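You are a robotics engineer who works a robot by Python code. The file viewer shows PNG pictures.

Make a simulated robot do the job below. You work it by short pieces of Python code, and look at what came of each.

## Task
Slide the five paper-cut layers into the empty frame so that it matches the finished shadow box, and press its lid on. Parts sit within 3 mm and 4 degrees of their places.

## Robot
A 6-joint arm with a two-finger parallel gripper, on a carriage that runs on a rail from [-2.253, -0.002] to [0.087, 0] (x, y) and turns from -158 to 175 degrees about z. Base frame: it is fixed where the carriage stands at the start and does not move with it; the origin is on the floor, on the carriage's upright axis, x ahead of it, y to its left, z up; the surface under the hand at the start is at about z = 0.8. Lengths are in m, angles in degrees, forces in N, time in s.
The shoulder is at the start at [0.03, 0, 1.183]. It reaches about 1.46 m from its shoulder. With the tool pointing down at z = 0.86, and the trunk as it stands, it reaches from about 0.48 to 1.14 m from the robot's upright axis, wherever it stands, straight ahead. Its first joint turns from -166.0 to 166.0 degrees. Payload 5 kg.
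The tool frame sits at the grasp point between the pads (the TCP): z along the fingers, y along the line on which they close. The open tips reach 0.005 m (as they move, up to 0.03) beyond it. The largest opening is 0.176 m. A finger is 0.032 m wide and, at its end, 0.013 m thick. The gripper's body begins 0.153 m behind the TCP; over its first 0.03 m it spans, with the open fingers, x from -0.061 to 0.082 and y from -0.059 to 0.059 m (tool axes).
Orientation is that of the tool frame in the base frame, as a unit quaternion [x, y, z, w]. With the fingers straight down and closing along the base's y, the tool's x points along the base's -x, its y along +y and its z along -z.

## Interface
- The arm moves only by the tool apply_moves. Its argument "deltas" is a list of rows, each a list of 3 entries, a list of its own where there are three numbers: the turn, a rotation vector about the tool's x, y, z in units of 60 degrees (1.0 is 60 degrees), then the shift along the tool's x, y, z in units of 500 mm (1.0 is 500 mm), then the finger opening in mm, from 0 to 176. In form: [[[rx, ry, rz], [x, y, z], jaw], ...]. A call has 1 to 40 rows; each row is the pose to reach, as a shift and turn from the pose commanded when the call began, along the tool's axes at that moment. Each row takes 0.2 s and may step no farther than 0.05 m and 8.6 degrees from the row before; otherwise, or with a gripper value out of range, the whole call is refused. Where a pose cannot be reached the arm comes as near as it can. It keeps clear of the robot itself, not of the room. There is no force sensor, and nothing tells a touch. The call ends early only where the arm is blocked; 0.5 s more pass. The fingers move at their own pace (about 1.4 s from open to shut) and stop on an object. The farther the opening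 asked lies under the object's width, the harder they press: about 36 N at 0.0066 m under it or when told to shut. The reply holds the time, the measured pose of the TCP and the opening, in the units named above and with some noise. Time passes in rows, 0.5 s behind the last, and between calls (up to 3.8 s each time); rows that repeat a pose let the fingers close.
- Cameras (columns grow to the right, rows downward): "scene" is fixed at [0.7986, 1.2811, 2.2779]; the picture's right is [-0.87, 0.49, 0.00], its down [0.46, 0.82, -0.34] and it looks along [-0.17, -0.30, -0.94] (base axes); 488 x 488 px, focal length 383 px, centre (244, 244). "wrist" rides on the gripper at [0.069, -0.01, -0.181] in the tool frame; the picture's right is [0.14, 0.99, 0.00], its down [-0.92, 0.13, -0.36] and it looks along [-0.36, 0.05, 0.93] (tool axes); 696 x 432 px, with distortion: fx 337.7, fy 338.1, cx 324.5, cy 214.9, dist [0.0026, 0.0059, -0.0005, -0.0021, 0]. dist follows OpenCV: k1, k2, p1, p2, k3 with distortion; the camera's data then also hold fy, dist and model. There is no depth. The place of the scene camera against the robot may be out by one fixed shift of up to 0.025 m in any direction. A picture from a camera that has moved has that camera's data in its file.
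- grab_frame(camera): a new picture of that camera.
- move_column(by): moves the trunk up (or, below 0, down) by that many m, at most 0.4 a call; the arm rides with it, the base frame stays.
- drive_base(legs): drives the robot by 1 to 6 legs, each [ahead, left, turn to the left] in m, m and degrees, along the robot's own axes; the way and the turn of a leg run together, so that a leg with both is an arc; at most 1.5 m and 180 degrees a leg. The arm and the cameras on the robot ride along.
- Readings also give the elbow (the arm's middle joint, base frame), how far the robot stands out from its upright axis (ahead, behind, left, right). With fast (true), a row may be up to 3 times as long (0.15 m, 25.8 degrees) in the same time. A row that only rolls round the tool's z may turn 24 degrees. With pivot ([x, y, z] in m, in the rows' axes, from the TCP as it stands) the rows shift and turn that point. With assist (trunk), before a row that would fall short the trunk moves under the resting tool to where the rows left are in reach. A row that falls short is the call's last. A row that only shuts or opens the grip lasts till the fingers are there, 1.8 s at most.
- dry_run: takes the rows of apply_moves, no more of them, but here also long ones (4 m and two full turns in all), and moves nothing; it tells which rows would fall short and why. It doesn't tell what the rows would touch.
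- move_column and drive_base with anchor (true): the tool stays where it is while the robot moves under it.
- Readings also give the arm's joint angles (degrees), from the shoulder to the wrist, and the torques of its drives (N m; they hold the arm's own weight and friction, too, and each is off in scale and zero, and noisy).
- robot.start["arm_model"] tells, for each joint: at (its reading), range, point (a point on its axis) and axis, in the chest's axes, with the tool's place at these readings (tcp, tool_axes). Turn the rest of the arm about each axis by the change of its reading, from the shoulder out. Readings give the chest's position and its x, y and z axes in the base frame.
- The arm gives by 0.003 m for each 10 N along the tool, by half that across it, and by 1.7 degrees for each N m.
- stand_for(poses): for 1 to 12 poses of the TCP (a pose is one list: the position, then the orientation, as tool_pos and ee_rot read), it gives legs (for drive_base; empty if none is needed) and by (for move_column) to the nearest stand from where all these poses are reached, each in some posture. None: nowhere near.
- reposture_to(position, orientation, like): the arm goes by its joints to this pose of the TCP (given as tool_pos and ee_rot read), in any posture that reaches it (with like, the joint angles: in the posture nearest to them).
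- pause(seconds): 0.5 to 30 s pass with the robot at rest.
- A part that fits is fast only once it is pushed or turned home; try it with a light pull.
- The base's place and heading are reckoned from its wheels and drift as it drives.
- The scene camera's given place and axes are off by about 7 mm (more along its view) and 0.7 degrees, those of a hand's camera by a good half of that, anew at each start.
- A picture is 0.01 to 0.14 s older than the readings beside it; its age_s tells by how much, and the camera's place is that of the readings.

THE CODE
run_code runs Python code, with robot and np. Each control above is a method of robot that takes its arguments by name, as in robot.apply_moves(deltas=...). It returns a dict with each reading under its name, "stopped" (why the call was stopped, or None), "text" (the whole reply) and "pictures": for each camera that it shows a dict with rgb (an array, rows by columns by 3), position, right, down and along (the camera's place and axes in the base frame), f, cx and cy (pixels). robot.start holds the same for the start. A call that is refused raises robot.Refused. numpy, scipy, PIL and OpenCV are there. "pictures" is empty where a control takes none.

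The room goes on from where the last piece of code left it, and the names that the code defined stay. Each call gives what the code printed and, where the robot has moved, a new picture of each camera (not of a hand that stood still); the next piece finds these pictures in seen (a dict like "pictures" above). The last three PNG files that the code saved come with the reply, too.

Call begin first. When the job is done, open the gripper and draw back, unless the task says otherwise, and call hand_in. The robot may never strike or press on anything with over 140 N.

Request:
begin()

```text
The code runs in /workdir/runs/start0.
t: 0.0
tool_pos: [0.6899, 0.0915, 1.0948]
ee_rot: [0.0, 1.0, 0.0, -0.001]
gripper_width: 0.176
joint angles: [-7.8, 25.6, 0.0, 112.8, 0.0, 41.6, 7.8]
joint torques: [0.35, -48.55, 1.36, -14.42, -0.21, 0.17, -0.08]
elbow: [0.3452, 0.0444, 1.7518]
trunk travel left (down, up): [-0.15, 0.2]
robot x, y, heading: [-0.0, 0.0004, 0.3]
stands out: [0.753, 2.483, 0.343, 0.247]
chest position: [-0.0003, 0.0008, 1.1826]
chest axes: [[1.0, 0.0, 0.0], [0.0, 1.0, 0.0], [0.0, 0.0, 1.0]]
at 0 s; pictures: scene, wrist
```

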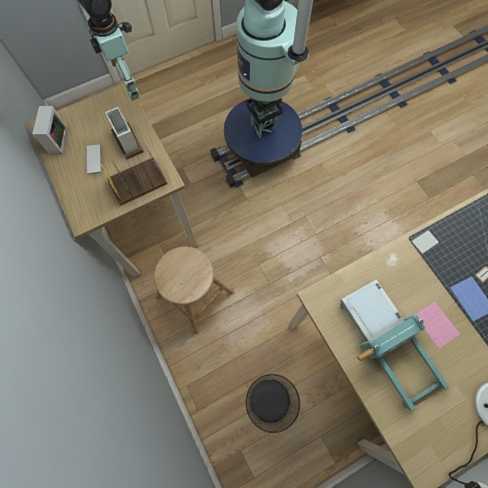

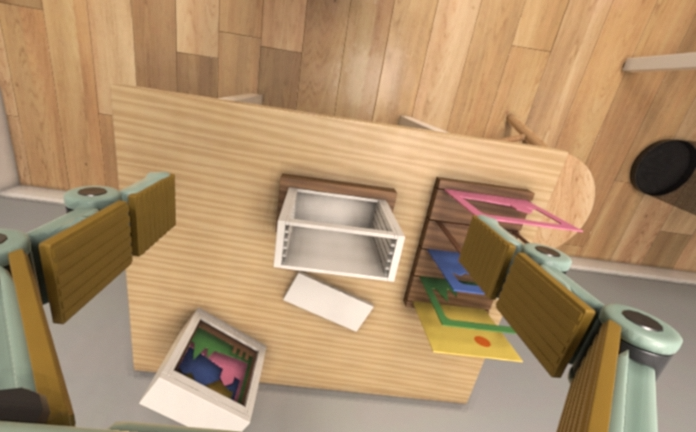

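```python
import numpy as np, cv2
from PIL import Image
s=robot.start
for k,v in s.items():
    if k!='pictures': print(k,v)
for c,p in s['pictures'].items():
    print(c,{k:v for k,v in p.items() if k!='rgb'})
im=s['pictures']['wrist']['rgb']
Image.fromarray(im).resize((1392,864),Image.LANCZOS).save('w.png')
im=s['pictures']['scene']['rgb']
Image.fromarray(im[60:260,10:210]).resize((1000,1000),Image.LANCZOS).save('s.png')
```

```text
stopped None
text t: 0.0
tool_pos: [0.6899, 0.0915, 1.0948]
ee_rot: [0.0, 1.0, 0.0, -0.001]
gripper_width: 0.176
joint angles: [-7.8, 25.6, 0.0, 112.8, 0.0, 41.6, 7.8]
joint torques: [0.35, -48.55, 1.36, -14.42, -0.21, 0.17, -0.08]
elbow: [0.3452, 0.0444, 1.7518]
trunk travel left (down, up): [-0.15, 0.2]
robot x, y, heading: [-0.0, 0.0004, 0.3]
stands out: [0.753, 2.483, 0.343, 0.247]
chest position: [-0.0003, 0.0008, 1.1826]
chest axes: [[1.0, 0.0, 0.0], [0.0, 1.0, 0.0], [0.0, 0.0, 1.0]]
t 0.0
tool_pos [0.6899, 0.0915, 1.0948]
ee_rot [0.0, 1.0, 0.0, -0.001]
gripper_width 0.176
joint angles [-7.8, 25.6, 0.0, 112.8, 0.0, 41.6, 7.8]
joint torques [0.35, -48.55, 1.36, -14.42, -0.21, 0.17, -0.08]
elbow [0.3452, 0.0444, 1.7518]
trunk travel left (down, up) [-0.15, 0.2]
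robot x, y, heading [-0.0, 0.0004, 0.3]
stands out [0.753, 2.483, 0.343, 0.247]
chest position [-0.0003, 0.0008, 1.1826]
chest axes [[1.0, 0.0, 0.0], [0.0, 1.0, 0.0], [0.0, 0.0, 1.0]]
arm_model {'at': [-7.85, 25.6, 0.0, 112.83, 0.0, 41.57, 7.85], 'range': [[-164.0, 164.0], [-84.0, 118.0], [0.0, 0.0], [2.0, 147.0], [-164.0, 164.0], [-115.0, 115.0], [-172.0, 172.0]], 'point': [[0.03, 0.0, -0.178], [0.03, 0.0, 0.0], [0.1134, 0.0115, 0.1757], [0.3483, 0.0439, 0.5664], [0.4806, 0.0621, 0.4836], [0.6908, 0.0911, 0.2443], [0.6908, 0.0911, 0.1743]], 'axis': [[0.0, 0.0, -1.0], [-0.1365, 0.9906, 0.0], [0.0, 0.0, 0.0], [-0.1365, 0.9906, 0.0], [0.6573, 0.0906, -0.7482], [-0.1366, 0.9906, 0.0], [0.0, 0.0, -1.0]], 'slides': [False, False, False, False, False, False, False], 'tcp': [0.6908, 0.0911, -0.0887], 'tool_axes': [[-1.0, -0.0001, 0.0], [-0.0001, 1.0, 0.0], [0.0, 0.0, -1.0]]}
scene {'position': array([0.7986, 1.2811, 2.2779]), 'right': array([-0.8729,  0.4879,  0.    ]), 'down': array([ 0.4587,  0.8206, -0.3409]), 'along': array([-0.1664, -0.2976, -0.9401]), 'f': 382.7, 'cx': 244.0, 'cy': 244.0, 'age_s': 0.051}
wrist {'position': array([0.6228, 0.0814, 1.2759]), 'right': array([-1.373e-01,  9.905e-01,  7.000e-04]), 'down': array([0.923 , 0.1277, 0.3632]), 'along': array([ 0.3596,  0.0505, -0.9317]), 'f': 337.7, 'cx': 324.5, 'cy': 214.9, 'fy': 338.1, 'dist': array([ 0.0026,  0.0059, -0.0005, -0.0021,  0.    ]), 'model': 'radial', 'age_s': 0.049}
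at 0 s; pictures: w.png, s.png
```

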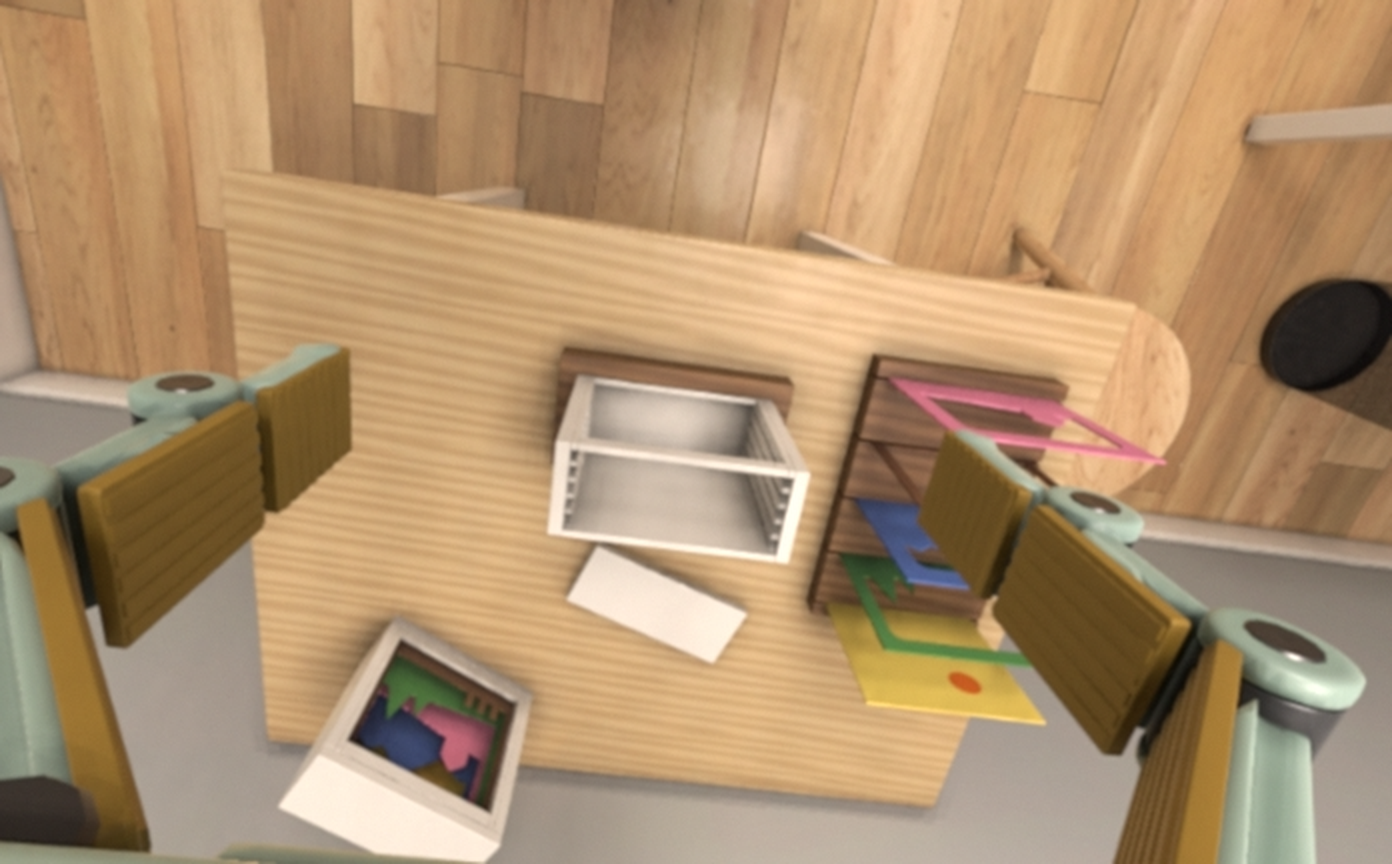

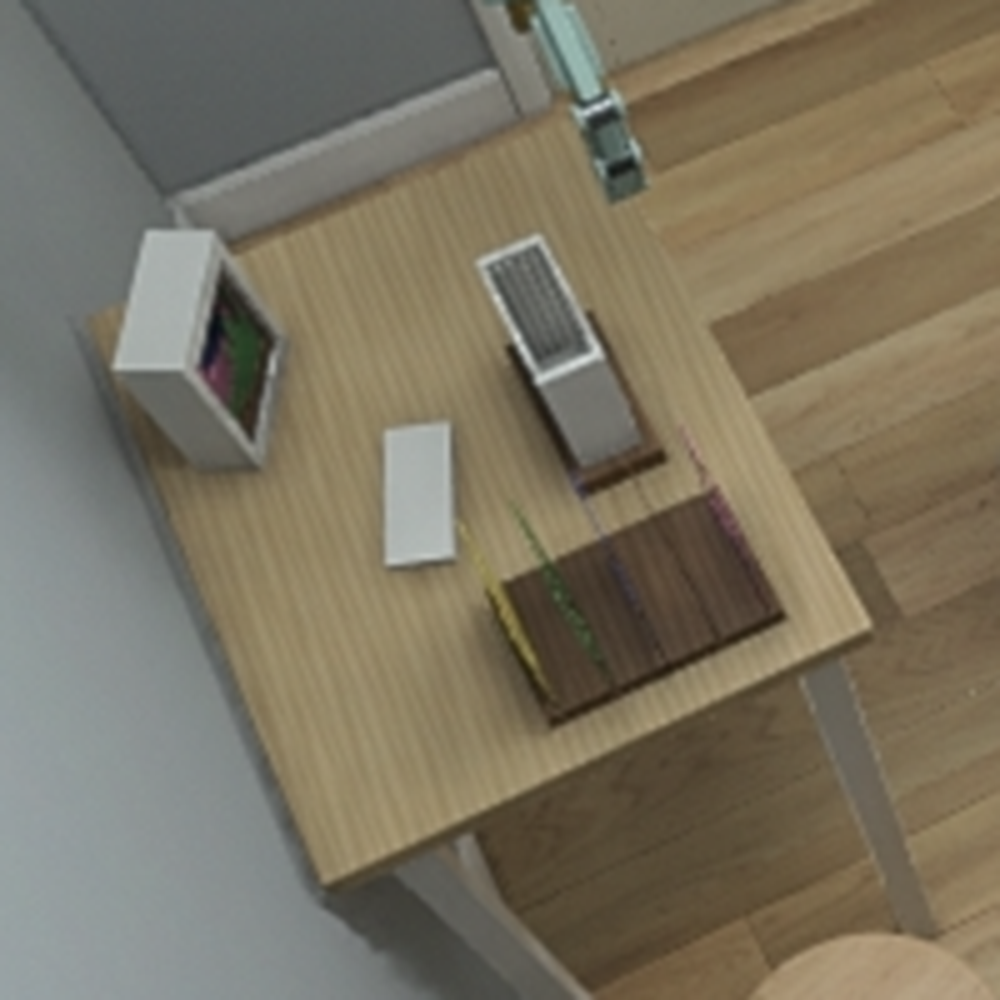

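```python
import numpy as np, cv2, pickle, time
from PIL import Image
from scipy.spatial.transform import Rotation as Rot, Slerp
from scipy.optimize import least_squares
np.set_printoptions(precision=4,suppress=True,linewidth=150)
def Kof(p):
    return np.array([[p['f'],0,p['cx']],[0,p.get('fy',p['f']),p['cy']],[0,0,1.]])
def Dof(p): return np.array(p.get('dist',np.zeros(5)),float)
def Rcam(p): return np.array([p['right'],p['down'],p['along']],float).T
def ray(p,u,v):
    n=cv2.undistortPoints(np.array([[[u,v]]],float),Kof(p),Dof(p))[0,0]
    d=Rcam(p)@np.array([n[0],n[1],1.]); return np.array(p['position'],float),d/np.linalg.norm(d)
def onz(p,u,v,z):
    o,d=ray(p,u,v); return o+d*(z-o[2])/d[2]
def proj(p,X):
    X=np.atleast_2d(np.array(X,float)); c=(X-p['position'])@Rcam(p)
    uv,_=cv2.projectPoints(c,np.zeros(3),np.zeros(3),Kof(p),Dof(p)); return uv[:,0,:]
def tri(obs):
    A=np.zeros((3,3));b=np.zeros(3)
    for p,u,v in obs:
        o,d=ray(p,u,v);M=np.eye(3)-np.outer(d,d);A+=M;b+=M@o
    X=np.linalg.solve(A,b)
    return X,[np.round(proj(p,X)[0]-[u,v],1) for p,u,v in obs]
W0=robot.start['pictures']['wrist'];S0=robot.start['pictures']['scene']
def sc(u,v): return (u/5+10-.4,v/5+60-.4)
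def wr(u,v): return (u/2-.25,v/2-.25)
pairs={'frame top near,-y':((542,236),(558,438)),'frame top far,-y':((478,262),(549,531)),'frame top far,+y':((538,385),(788,561)),'frame top near +y':((603,357),(808,472)),
'lid1':((450,422),(598,546)),'lid2':((385,428),(568,598)),'lid3':((386,566),(714,661)),'lid4':((454,558),(746,615)),
'table near +y':((872,625),(1135,303)),'table far +y':((325,885),(935,803)),'rack near -y':((715,487),(876,356)),'rack near +y':((784,612),(1066,383)),
'fin top':((146,230),(281,805))}
for k,(a,b) in pairs.items():
    print(k,tri([(S0,*sc(*a)),(W0,*wr(*b))]))
for k,b in {'t1':(222,172),'t2':(1135,303),'t3':(935,803),'t4':(268,740),'fin1':(397,620),'fin2':(532,693)}.items(): print(k,onz(W0,*wr(*b),0.8))
```

```text
frame top near,-y (array([0.7399, 0.0607, 0.9638]), [array([-3.5, -0.9]), array([  8.3, -11.9])])
frame top far,-y (array([0.7943, 0.0605, 0.965 ]), [array([-2.9, -1.1]), array([ 7.4, -9.2])])
frame top far,+y (array([0.8002, 0.19  , 0.9533]), [array([-3.3, -0.6]), array([  6.4, -10.2])])
frame top near +y (array([0.745 , 0.1897, 0.9512]), [array([-3.8, -0.3]), array([  7.3, -12.5])])
lid1 (array([0.8812, 0.086 , 0.8299]), [array([-2.8, -0.9]), array([ 5. , -6.6])])
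lid2 (array([0.9314, 0.0673, 0.8326]), [array([-2.2, -0.9]), array([ 4.1, -5. ])])
lid3 (array([0.9838, 0.1917, 0.8217]), [array([-2.4, -0.8]), array([ 3.6, -5.1])])
lid4 (array([0.9323, 0.2106, 0.8208]), [array([-3.2, -0.8]), array([ 4.7, -7. ])])
table near +y (array([0.6476, 0.4404, 0.7947]), [array([-3.8,  1.3]), array([  7., -12.])])
table far +y (array([1.1406, 0.4355, 0.7988]), [array([-2.3, -0.5]), array([ 2.4, -4. ])])
rack near -y (array([0.7078, 0.259 , 0.8174]), [array([-3.5,  0.5]), array([  5.1, -10.2])])
rack near +y (array([0.7087, 0.4005, 0.8131]), [array([-3.7,  0.8]), array([  6. , -10.4])])
fin top (array([ 1.0165, -0.0915,  0.9694]), [array([-0.2, -0.2]), array([ 0.8, -0.6])])
t1 [ 0.6653 -0.1944  0.8   ]
t2 [0.6644 0.4335 0.8   ]
t3 [1.1501 0.4332 0.8   ]
t4 [ 1.1553 -0.1961  0.8   ]
fin1 [ 1.0064 -0.0807  0.8   ]
fin2 [1.0691 0.0383 0.8   ]
at 0 s; pictures: none, as the robot has not moved
```

```python
R0=np.diag([-1.,1,-1])
cmd={'p':np.array([0.6905,0.0912,1.0944]),'R':R0.copy(),'jaw':176.}
last={}
def Rz(a): return Rot.from_euler('z',a,degrees=True).as_matrix()
def Ry(a): return Rot.from_euler('y',a,degrees=True).as_matrix()
def Rx(a): return Rot.from_euler('x',a,degrees=True).as_matrix()
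def row(p,R,jaw):
    return [list(map(float,Rot.from_matrix(cmd['R'].T@R).as_rotvec(degrees=True)/60)),list(map(float,cmd['R'].T@(p-cmd['p'])/0.5)),float(jaw)]
def path(p,R,step=0.03,astep=6.,p0=None,Ra=None):
    p0=cmd['p'] if p0 is None else p0; Ra=cmd['R'] if Ra is None else Ra
    rv=Rot.from_matrix(Ra.T@R).as_rotvec()
    n=max(1,int(np.ceil(np.linalg.norm(p-p0)/step)),int(np.ceil(np.degrees(np.linalg.norm(rv))/astep)))
    return [(p0+(p-p0)*i/n,Ra@Rot.from_rotvec(rv*i/n).as_matrix()) for i in range(1,n+1)]
def run(poses,jaw=None,verbose=True):
    global last
    jaw=cmd['jaw'] if jaw is None else jaw
    for i in range(0,len(poses),40):
        ch=poses[i:i+40]
        r=robot.apply_moves(deltas=[row(p,R,jaw) for p,R in ch]); last=r
        cmd['p'],cmd['R'],cmd['jaw']=ch[-1][0].copy(),ch[-1][1].copy(),jaw
        if r['stopped']:
            print('STOPPED',r['text']); 
            cmd['p']=np.array(r['tool_pos']);cmd['R']=Rot.from_quat(r['ee_rot']).as_matrix()
            raise RuntimeError('stopped')
    if verbose: rep(r)
    return r
def rep(r):
    e=np.array(r['tool_pos'])-cmd['p']; ea=Rot.from_matrix(Rot.from_quat(r['ee_rot']).as_matrix()@cmd['R'].T).as_rotvec(degrees=True)
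    print('t',r['t'],'pos',r['tool_pos'],'err mm',np.round(e*1000,1),'deg',np.round(ea,2),'w',r['gripper_width'],'q',r['joint angles'])
def goto(p=None,R=None,jaw=None,step=0.03,astep=6.,hold=0,verbose=True):
    p=cmd['p'].copy() if p is None else np.array(p,float); R=cmd['R'].copy() if R is None else R
    ps=path(p,R,step,astep); ps+= [ps[-1]]*hold
    return run(ps,jaw,verbose)
def dry(p,R):
    r=robot.dry_run(deltas=[row(np.array(p,float),R,cmd['jaw'])]); print(r['text'])
shots=[]
def snap(name=None,scale=2,cam='wrist'):
    r=robot.grab_frame(camera=cam); p=dict(r['pictures'][cam]); 
    p['r']={k:v for k,v in r.items() if k!='pictures'}; p['cmd']=(cmd['p'].copy(),cmd['R'].copy()); p['cam']=cam
    shots.append(p); print('shot',len(shots)-1)
    if name: show(p,name,scale=scale)
    return p
def show(p,name,box=None,scale=2,gamma=1.):
    im=p['rgb']
    if box is not None: im=im[box[1]:box[3],box[0]:box[2]]
    if gamma!=1: im=(255*(im/255.)**gamma).astype(np.uint8)
    Image.fromarray(im).resize((int(im.shape[1]*scale),int(im.shape[0]*scale)),Image.BICUBIC).save(name)
CP=R0.T@(np.array(W0['position'])-np.array(robot.start['tool_pos'])); CR=R0.T@Rcam(W0)
print(CP,CR)
def look(target,dist,R):
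    # TCP position so that camera axis passes through target at dist
    return np.array(target)-dist*(R@CR[:,2])-R@CP
R1=Rz(-30)@Ry(-20)@R0
p1=look([1.04,-0.02,0.88],0.40,R1); print(p1,R1[:,2],p1+R1@CP)
dry(p1,R1)
```

```text
[ 0.0671 -0.0101 -0.1811] [[ 0.1373 -0.923  -0.3596]
 [ 0.9905  0.1277  0.0505]
 [-0.0007 -0.3632  0.9317]]
[0.9158 0.0401 1.0338] [ 0.2962 -0.171  -0.9397] [0.8025 0.0938 1.181 ]
every row is in reach
at 0 s; pictures: scene, wrist
```

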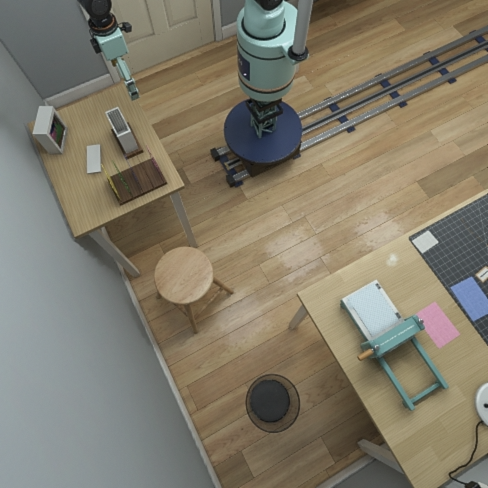

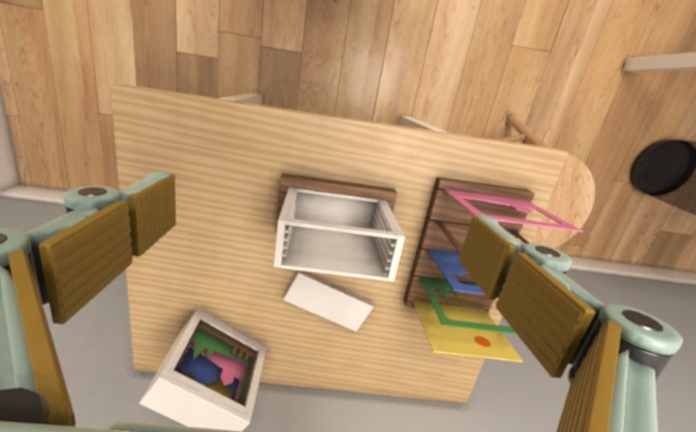

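```python
a=snap()
goto(p1+[0,0,0.02],R1)
a=snap('a.png')
print(a['r'])
```

```text
shot 0
t 2.1 pos [0.9162, 0.0388, 1.0548] err mm [ 0.4 -1.3  1. ] deg [ 0.34  0.71 -0.22] w 0.176 q [-6.8, 37.7, 0.0, 97.2, -22.4, 31.4, 54.8]
shot 1
{'stopped': None, 'text': 'taken', 'taken': ''}
at 2 s; pictures: scene, wrist, a.png
```

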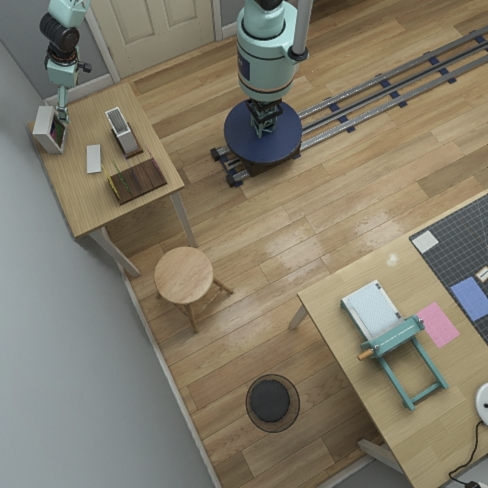

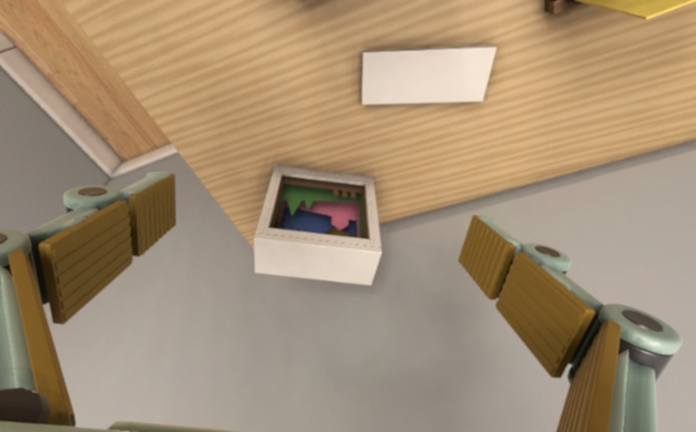

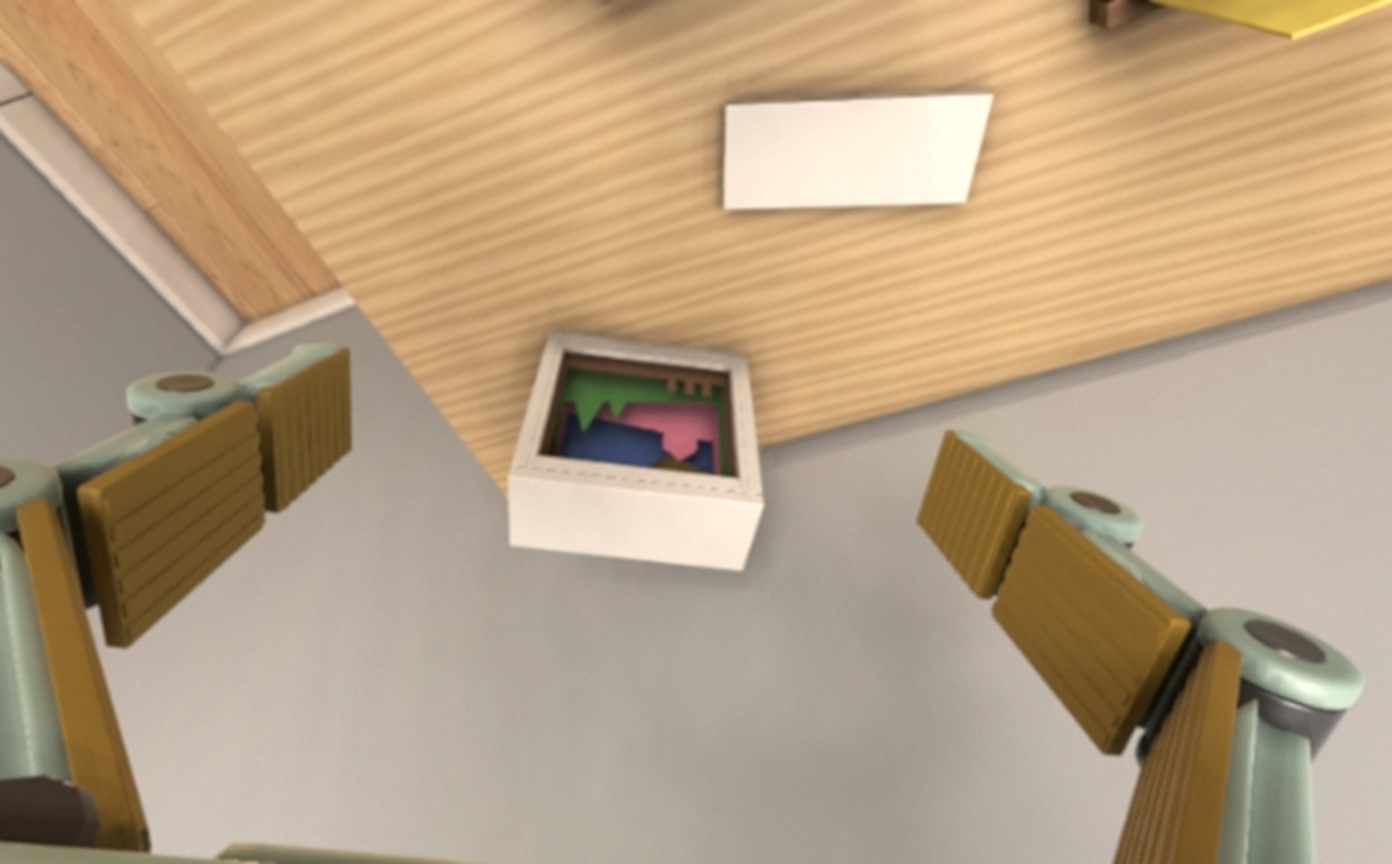

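```python
def snap(name=None,scale=2,cam='wrist',wait=0.5):
    rr=robot.pause(seconds=wait)
    r=robot.grab_frame(camera=cam); p=dict(r['pictures'][cam]); 
    p['r']={k:v for k,v in rr.items() if k!='pictures'}; p['cmd']=(cmd['p'].copy(),cmd['R'].copy()); p['cam']=cam
    shots.append(p); print('shot',len(shots)-1,end=' '); rep(rr)
    if name: show(p,name,scale=scale)
    return p
a=snap()
R2=Rz(-28)@Ry(-35)@R0
p2=look([1.04,-0.02,0.885],0.30,R2); print(p2,p2+R2@CP)
dry(p2,R2)
goto(p2+[0,0,0.06],R2); goto(p2,R2)
a=snap()
im=a['rgb'][::-1,::-1]
b=dict(a);b['rgb']=im
show(b,'a.png',box=(250,100,500,340),scale=4.5,gamma=0.6)
```

```text
shot 2 t 2.6 pos [0.9159, 0.0392, 1.0552] err mm [ 0.1 -0.9  1.4] deg [ 0.25  0.01 -0.1 ] w 0.176 q [-6.9, 37.5, 0.0, 97.8, -23.5, 30.6, 55.8]
[0.9583 0.0177 0.9422] [0.8133 0.0834 1.0521]
every row is in reach
t 3.9 pos [0.9585, 0.0198, 1.0023] err mm [0.2 2.1 0.1] deg [ 0.04 -0.05 -0.26] w 0.176 q [-8.1, 41.7, 0.0, 104.0, -76.5, 20.4, 106.8]
t 4.8 pos [0.9588, 0.0183, 0.9424] err mm [0.5 0.6 0.2] deg [-0.02 -0.15 -0.14] w 0.176 q [-8.1, 45.9, 0.0, 104.7, -90.5, 20.0, 121.6]
shot 3 t 5.3 pos [0.9585, 0.018, 0.9414] err mm [ 0.2  0.3 -0.8] deg [-0.1  -0.16 -0.31] w 0.176 q [-8.1, 45.9, 0.0, 104.7, -90.5, 19.9, 121.5]
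at 5 s; pictures: scene, wrist, a.png
```

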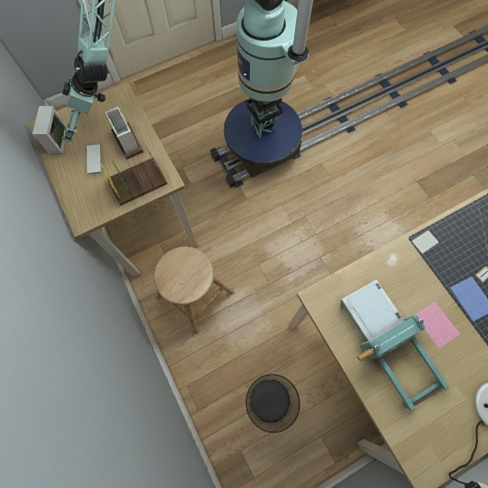

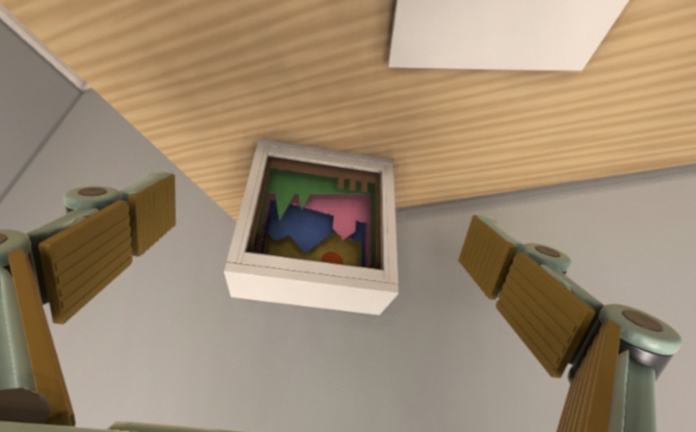

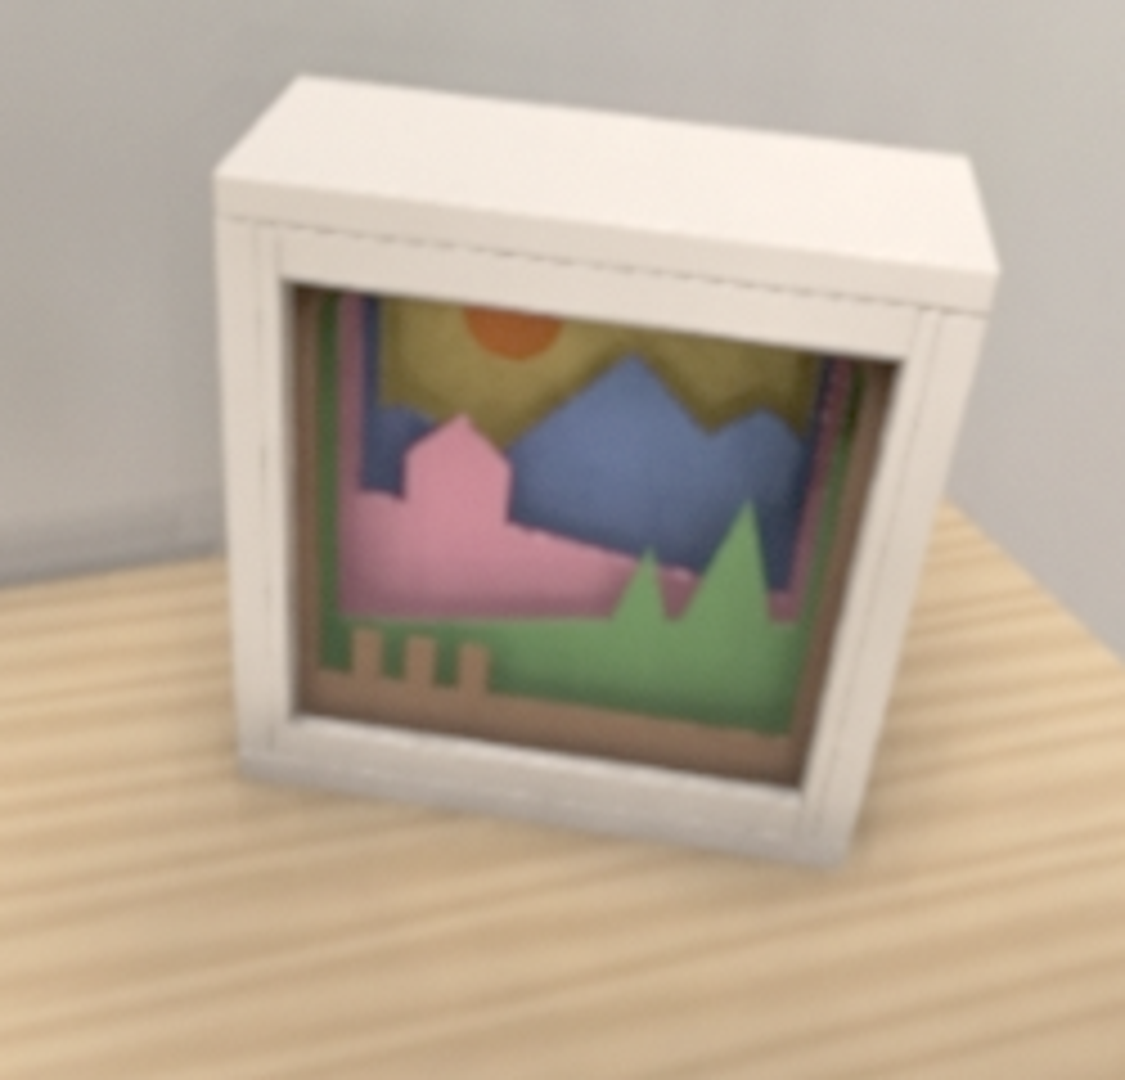

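```python
goto(cmd['p']+[-0.02,0.01,0.13])
R3=Ry(-20)@R0
p3=look([0.83,0.33,0.88],0.42,R3); print(p3,p3+R3@CP)
goto([0.85,0.2,1.1],R3)
goto(p3,R3)
a=snap()
b=dict(a);b['rgb']=a['rgb'][::-1,::-1]
show(b,'a.png',box=(150,40,600,400),scale=3,gamma=0.8)
```

```text
t 6.7 pos [0.9387, 0.0284, 1.0731] err mm [0.4 0.7 0.9] deg [ 0.11 -0.07 -0.12] w 0.176 q [-9.1, 36.0, 0.0, 104.9, -64.9, 22.5, 95.0]
[0.6792 0.3189 1.0488] [0.5542 0.3088 1.1961]
t 8.6 pos [0.8488, 0.2007, 1.1011] err mm [-1.2  0.7  1.1] deg [-0.21  0.19 -0.15] w 0.176 q [-16.0, 30.8, 0.0, 104.7, -13.1, 26.0, 26.9]
t 10.7 pos [0.6819, 0.3205, 1.0489] err mm [2.7 1.6 0.1] deg [-0.11 -0.39 -0.02] w 0.176 q [-30.9, 27.4, 0.0, 121.1, -38.0, 17.2, 66.1]
shot 4 t 11.2 pos [0.6821, 0.3201, 1.0484] err mm [ 2.9  1.2 -0.4] deg [ 0.09 -0.04  0.13] w 0.176 q [-30.7, 27.5, 0.0, 121.0, -36.1, 17.1, 64.0]
at 11 s; pictures: scene, wrist, a.png
```

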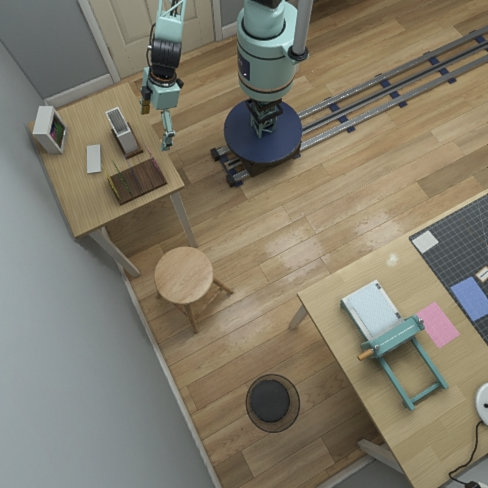

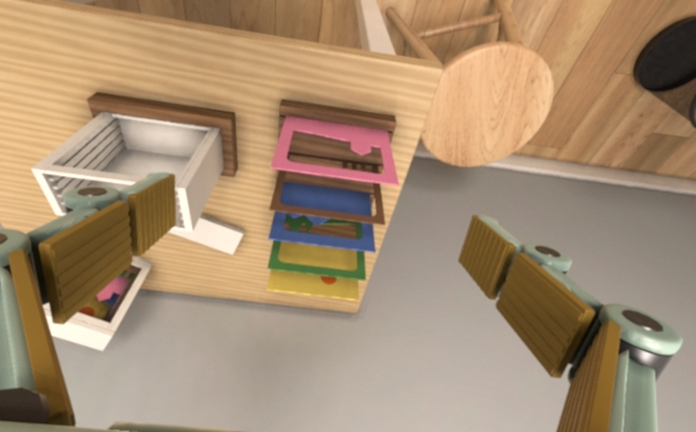

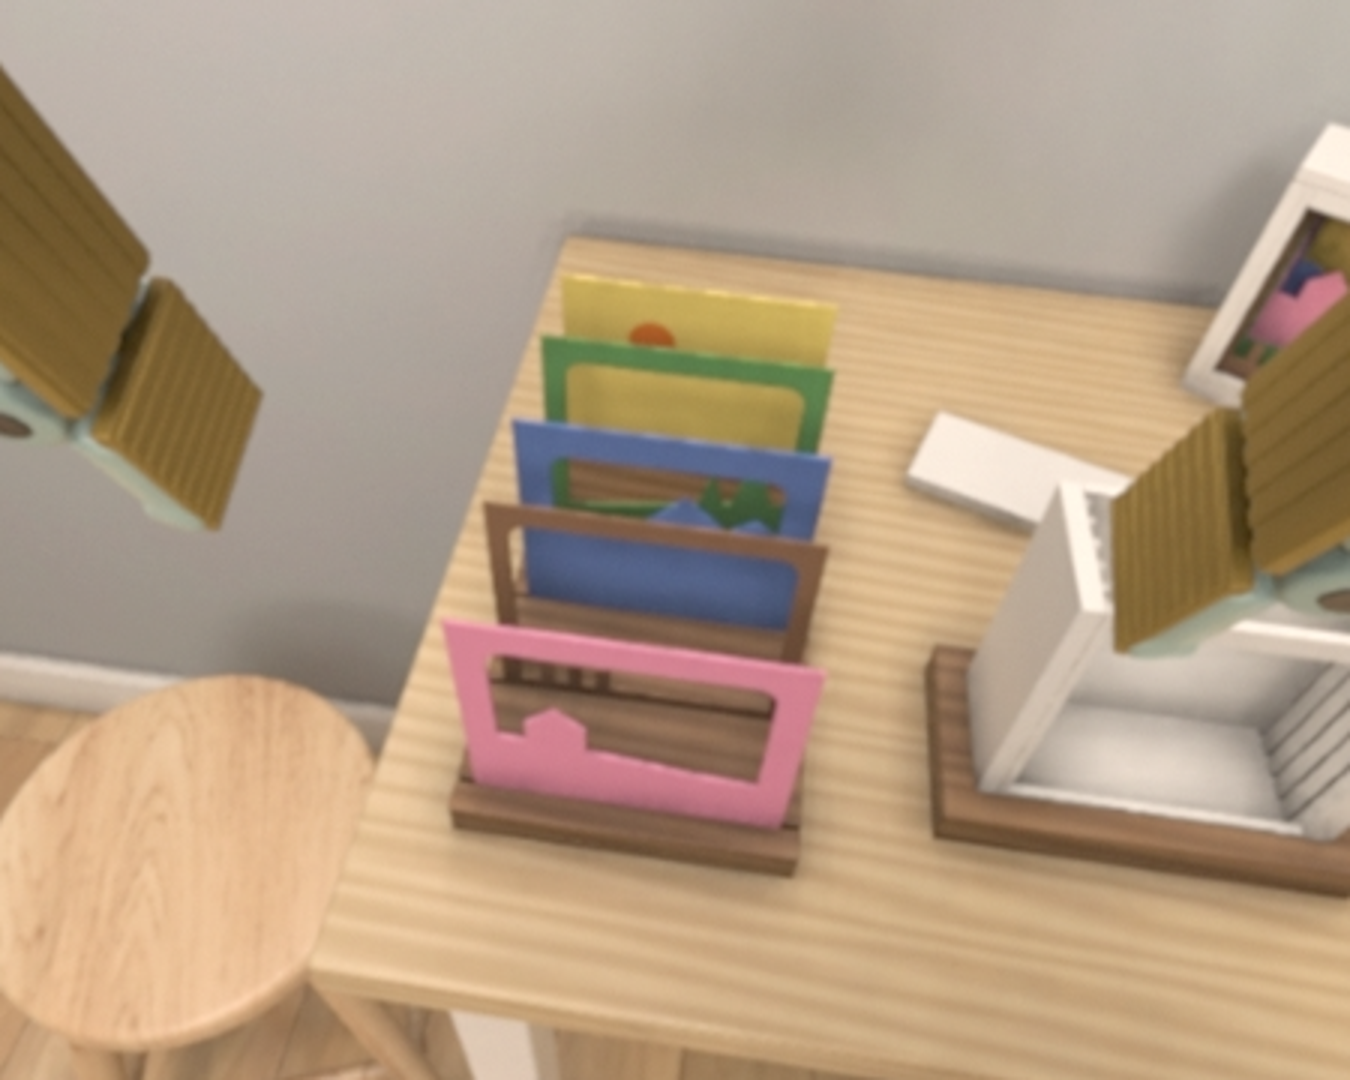

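```python
RA=Rz(90)@R0   # camera on -y side
RB=Rz(-90)@R0  # camera on +y side
goto([0.76,0.2,1.1],R0)
goto([0.775,0.125,1.06],RB)
a=snap()
goto([0.775,0.11,1.0],RB)
a=snap('a.png')
```

```text
t 12.8 pos [0.7591, 0.1995, 1.1002] err mm [-0.9 -0.5  0.2] deg [0.34 0.34 0.23] w 0.176 q [-15.1, 31.4, 0.0, 100.5, 0.6, 48.3, 14.5]
t 16.2 pos [0.7742, 0.1254, 1.0616] err mm [-0.8  0.4  1.6] deg [-0.    0.32 -0.16] w 0.176 q [-9.5, 33.5, 0.0, 102.2, 0.1, 44.6, 99.6]
shot 5 t 16.7 pos [0.7743, 0.1257, 1.0614] err mm [-0.7  0.7  1.4] deg [-0.    0.16 -0.  ] w 0.176 q [-9.5, 33.5, 0.0, 102.2, 0.0, 44.5, 99.5]
t 17.7 pos [0.7761, 0.1082, 1.0006] err mm [ 1.1 -1.8  0.6] deg [ 0.08  0.4  -0.08] w 0.176 q [-8.2, 37.1, 0.0, 104.4, 0.1, 38.9, 98.1]
shot 6 t 18.2 pos [0.776, 0.1082, 1.0008] err mm [ 1.  -1.8  0.8] deg [ 0.08  0.24 -0.  ] w 0.176 q [-8.3, 37.0, 0.0, 104.5, 0.0, 38.8, 98.3]
at 18 s; pictures: scene, wrist, a.png
```

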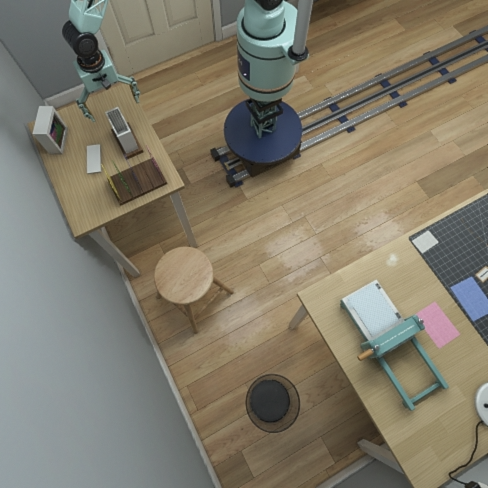

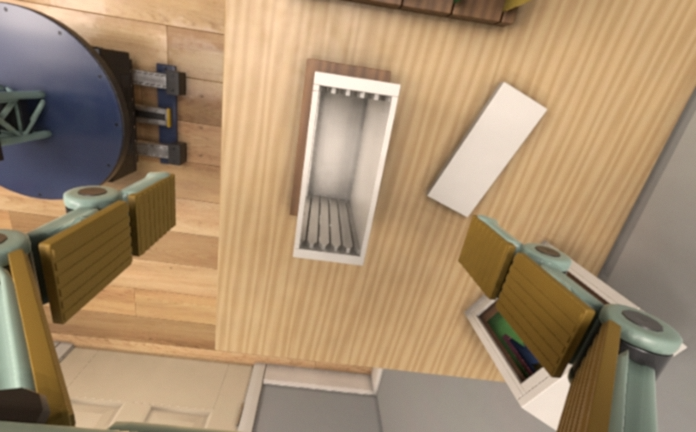

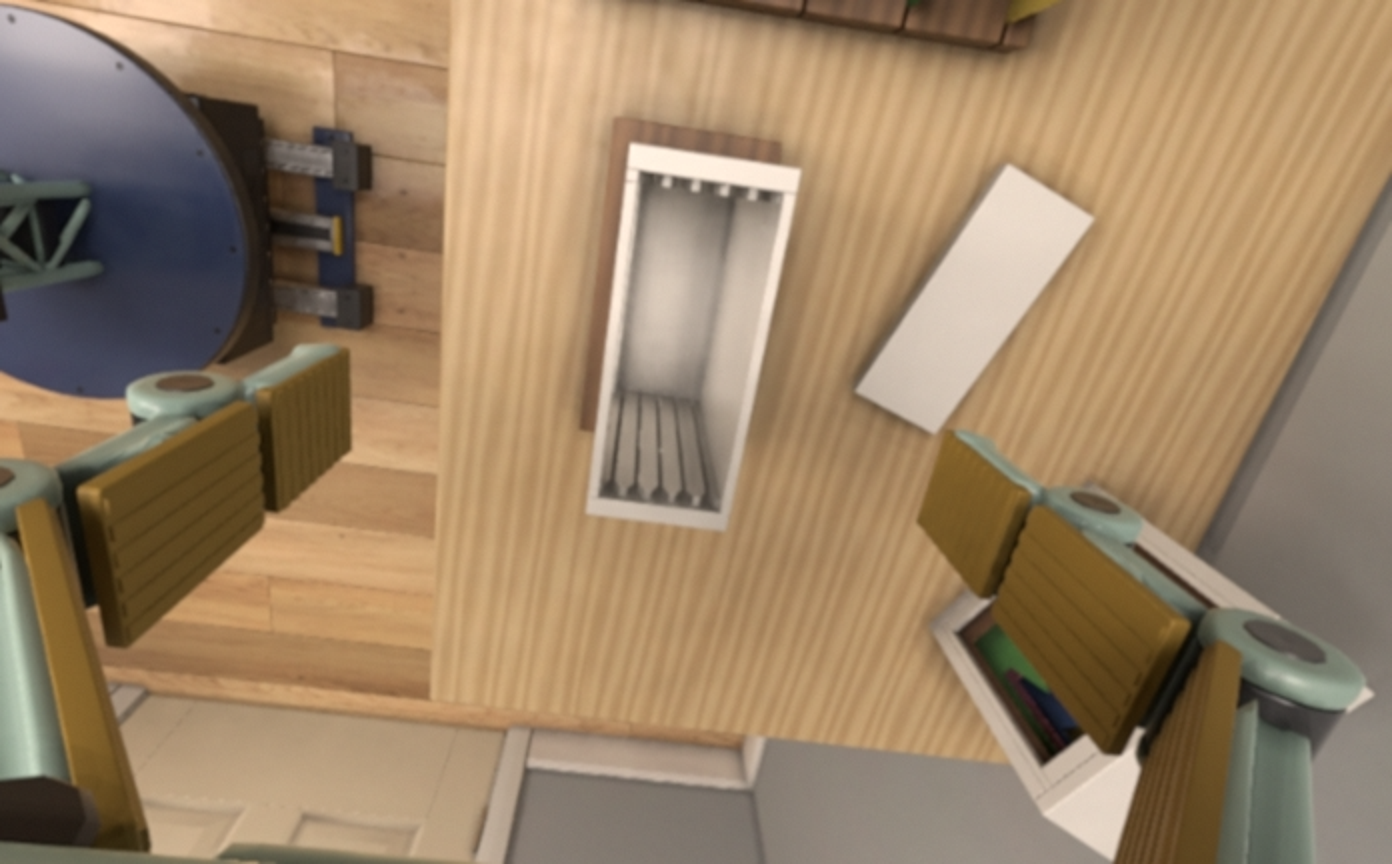

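```python
show(shots[6],'a.png',box=(270,50,430,280),scale=5)
for p,R in [([0.775,0.05,1.0],RB),([0.84,0.14,1.0],RB),([0.71,0.14,1.0],RB),([0.78,0.31,1.02],RB),([0.90,0.31,1.02],RB),([0.93,0.16,1.02],RB)]:
    goto(p,R,verbose=False); snap()
show(shots[7],'b.png'); show(shots[10],'c.png')
```

```text
shot 7 t 19.6 pos [0.7754, 0.0478, 1.0021] err mm [ 0.4 -2.2  2.1] deg [-0.08  0.08 -0.  ] w 0.176 q [-3.8, 36.6, 0.0, 105.5, -0.1, 38.0, 93.9]
shot 8 t 21.3 pos [0.84, 0.14, 1.0001] err mm [0.  0.  0.1] deg [-0.08  0.08 -0.  ] w 0.176 q [-9.9, 41.4, 0.0, 94.6, -0.1, 44.1, 99.9]
shot 9 t 23.2 pos [0.7103, 0.1402, 1.0003] err mm [0.3 0.2 0.3] deg [-0.08  0.08 -0.  ] w 0.176 q [-11.7, 33.6, 0.0, 112.7, -0.1, 33.8, 101.8]
shot 10 t 25.5 pos [0.7789, 0.3093, 1.0185] err mm [-1.1 -0.7 -1.5] deg [-0.08  0.08 -0.  ] w 0.176 q [-22.5, 39.6, 0.0, 95.8, -0.1, 44.8, 112.5]
shot 11 t 27.2 pos [0.8998, 0.31, 1.0201] err mm [-0.2  0.   0.1] deg [-0.    0.16 -0.  ] w 0.176 q [-19.6, 47.9, 0.0, 77.0, -0.1, 55.2, 109.6]
shot 12 t 29.3 pos [0.9322, 0.161, 1.0219] err mm [2.2 1.  1.9] deg [-0.08  0.08 -0.  ] w 0.176 q [-10.1, 47.3, 0.0, 78.3, -0.1, 54.5, 100.1]
at 29 s; pictures: scene, wrist, a.png, b.png, c.png
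```

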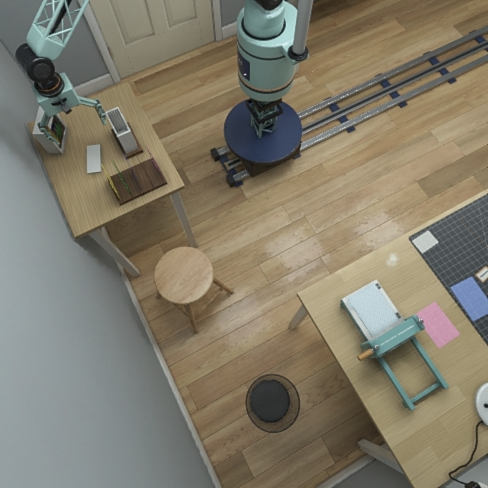

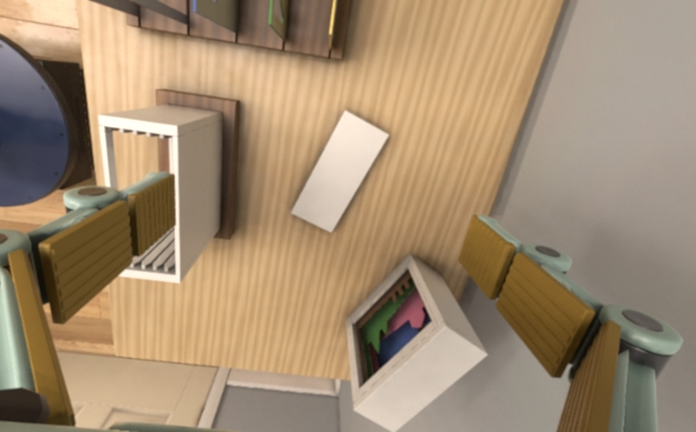

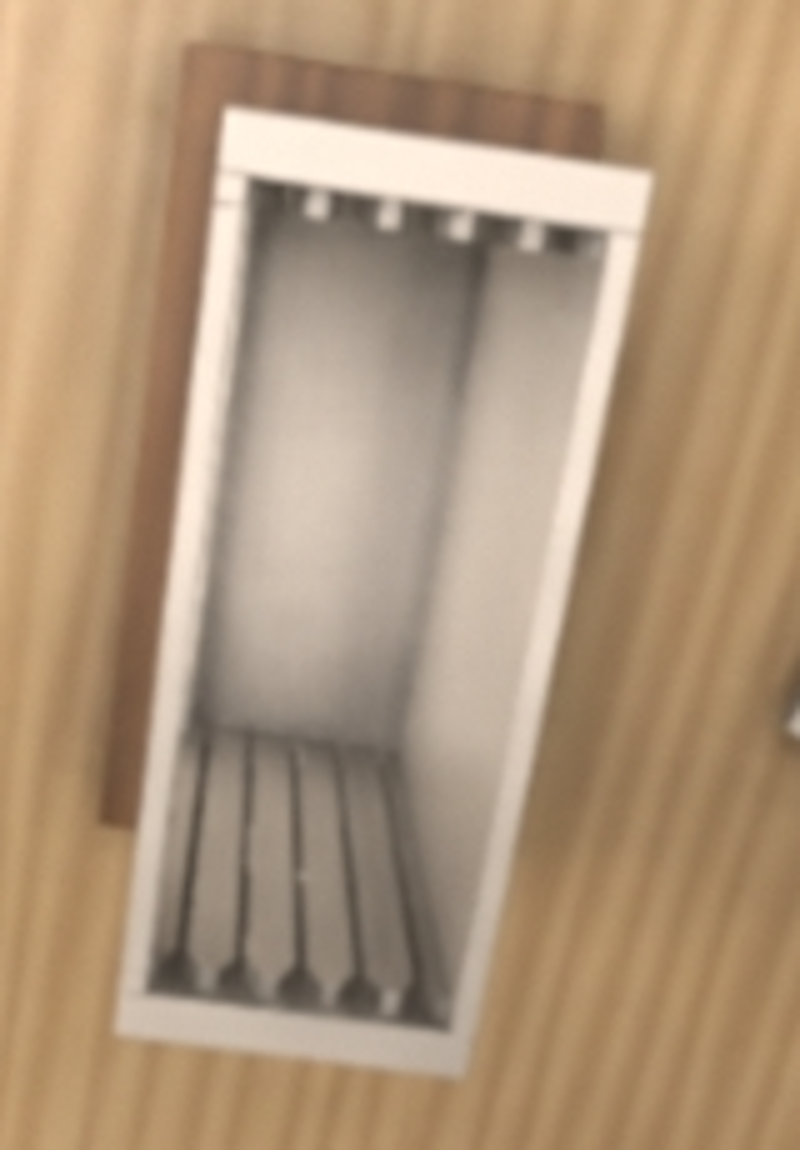

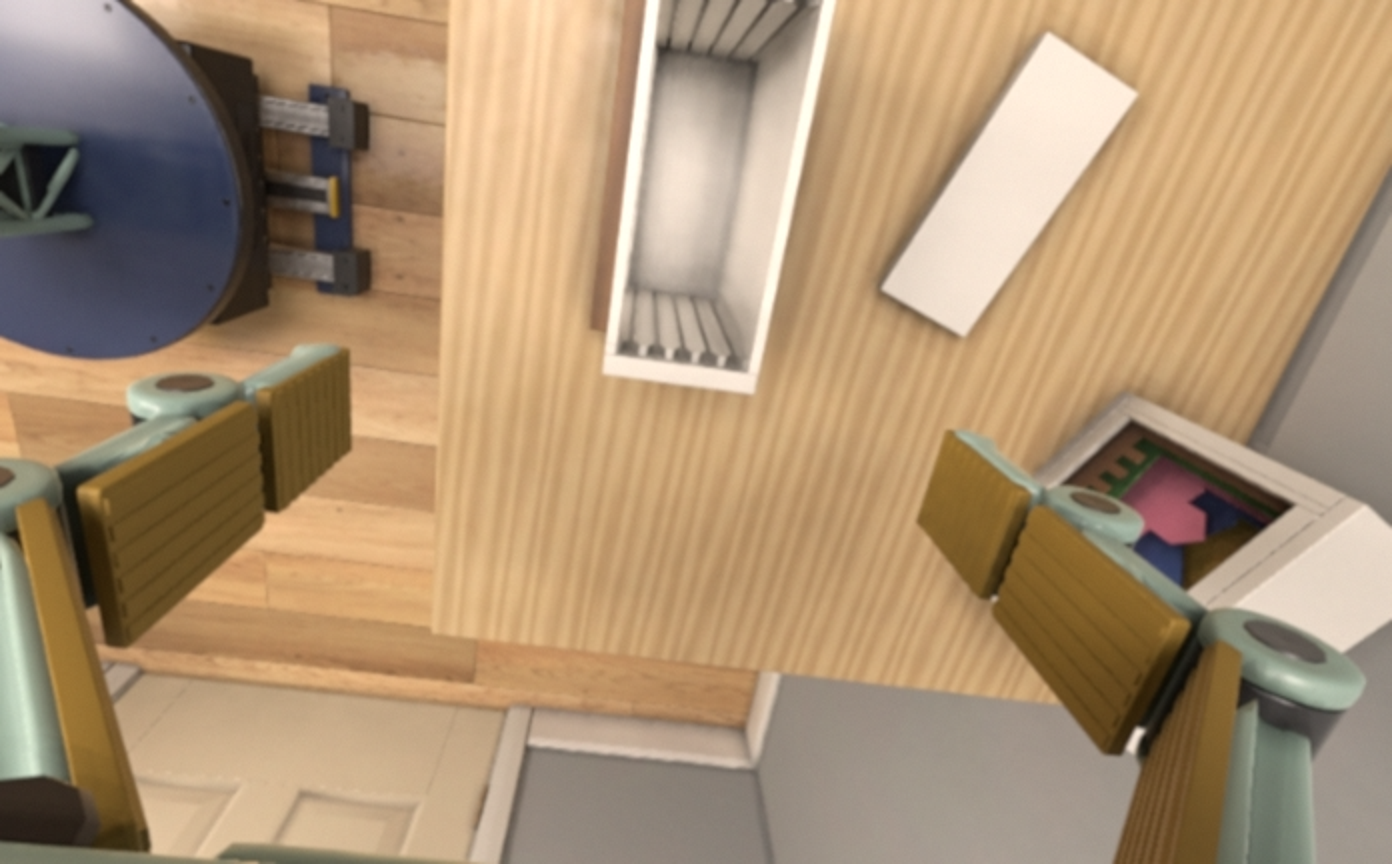

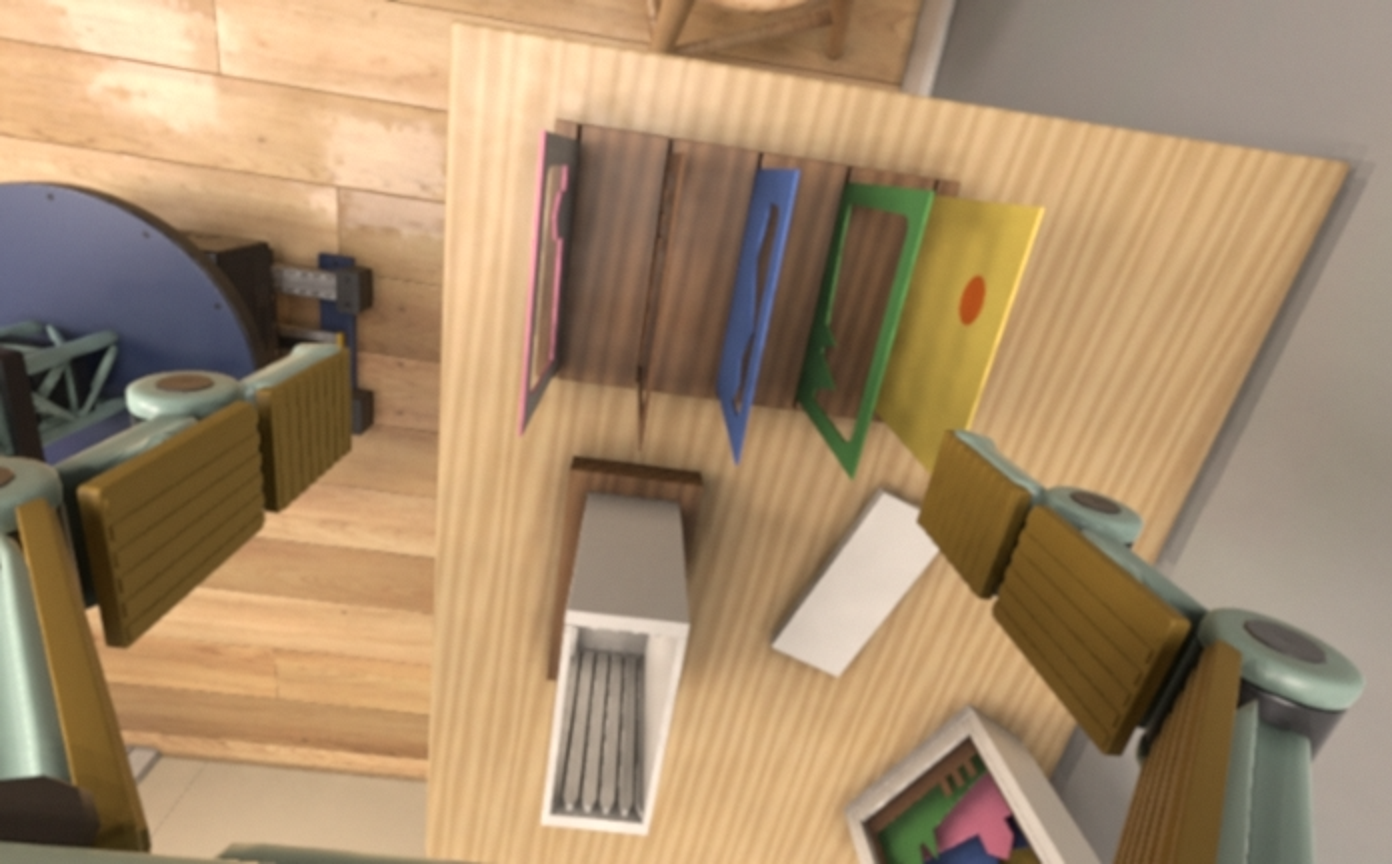

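```python
goto([0.83,0.16,1.05],RB,verbose=False)
goto([0.80,0.16,1.03],R0,verbose=False); snap()
goto([0.87,0.25,1.03],R0,verbose=False); snap()
goto([0.87,0.31,1.02],RA,verbose=False); snap()
for p,R in [([0.78,0.31,1.02],RA),([0.84,0.16,1.0],RA),([0.775,0.16,1.0],RA),([0.775,0.12,1.0],RA)]:
    goto(p,R,verbose=False); snap()
show(shots[15],'a.png'); show(shots[18],'b.png'); show(shots[14],'c.png')
```

```text
shot 13 t 34.5 pos [0.8008, 0.1612, 1.0302] err mm [0.8 1.2 0.2] deg [ 0.   -0.23  0.11] w 0.176 q [-11.7, 37.2, 0.0, 99.3, 0.0, 43.3, 11.6]
shot 14 t 36.2 pos [0.8713, 0.2511, 1.0304] err mm [1.3 1.1 0.4] deg [ 0.   -0.23  0.11] w 0.176 q [-16.6, 43.7, 0.0, 85.0, 0.0, 51.1, 16.6]
shot 15 t 40.0 pos [0.8698, 0.3098, 1.0201] err mm [-0.2 -0.2  0.1] deg [-0.08 -0.08  0.  ] w 0.176 q [-20.3, 45.6, 0.0, 82.1, -0.2, 52.2, -69.5]
shot 16 t 41.6 pos [0.7798, 0.3098, 1.0191] err mm [-0.2 -0.2 -0.9] deg [-0.16  0.   -0.08] w 0.176 q [-22.5, 39.5, 0.0, 95.8, -0.2, 44.7, -67.2]
shot 17 t 43.7 pos [0.8412, 0.1611, 1.0004] err mm [1.2 1.1 0.4] deg [-0.   -0.16 -0.16] w 0.176 q [-11.3, 41.6, 0.0, 93.9, -0.2, 44.4, -78.5]
shot 18 t 45.3 pos [0.7756, 0.1598, 0.9996] err mm [ 0.6 -0.2 -0.4] deg [-0.   -0.16 -0.16] w 0.176 q [-12.2, 37.5, 0.0, 103.4, -0.2, 39.0, -77.5]
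shot 19 t 46.7 pos [0.7753, 0.1217, 1.0026] err mm [0.3 1.7 2.6] deg [-0.   -0.16 -0.16] w 0.176 q [-9.3, 37.0, 0.0, 104.5, -0.2, 38.4, -80.5]
at 47 s; pictures: scene, wrist, a.png, b.png, c.png
```

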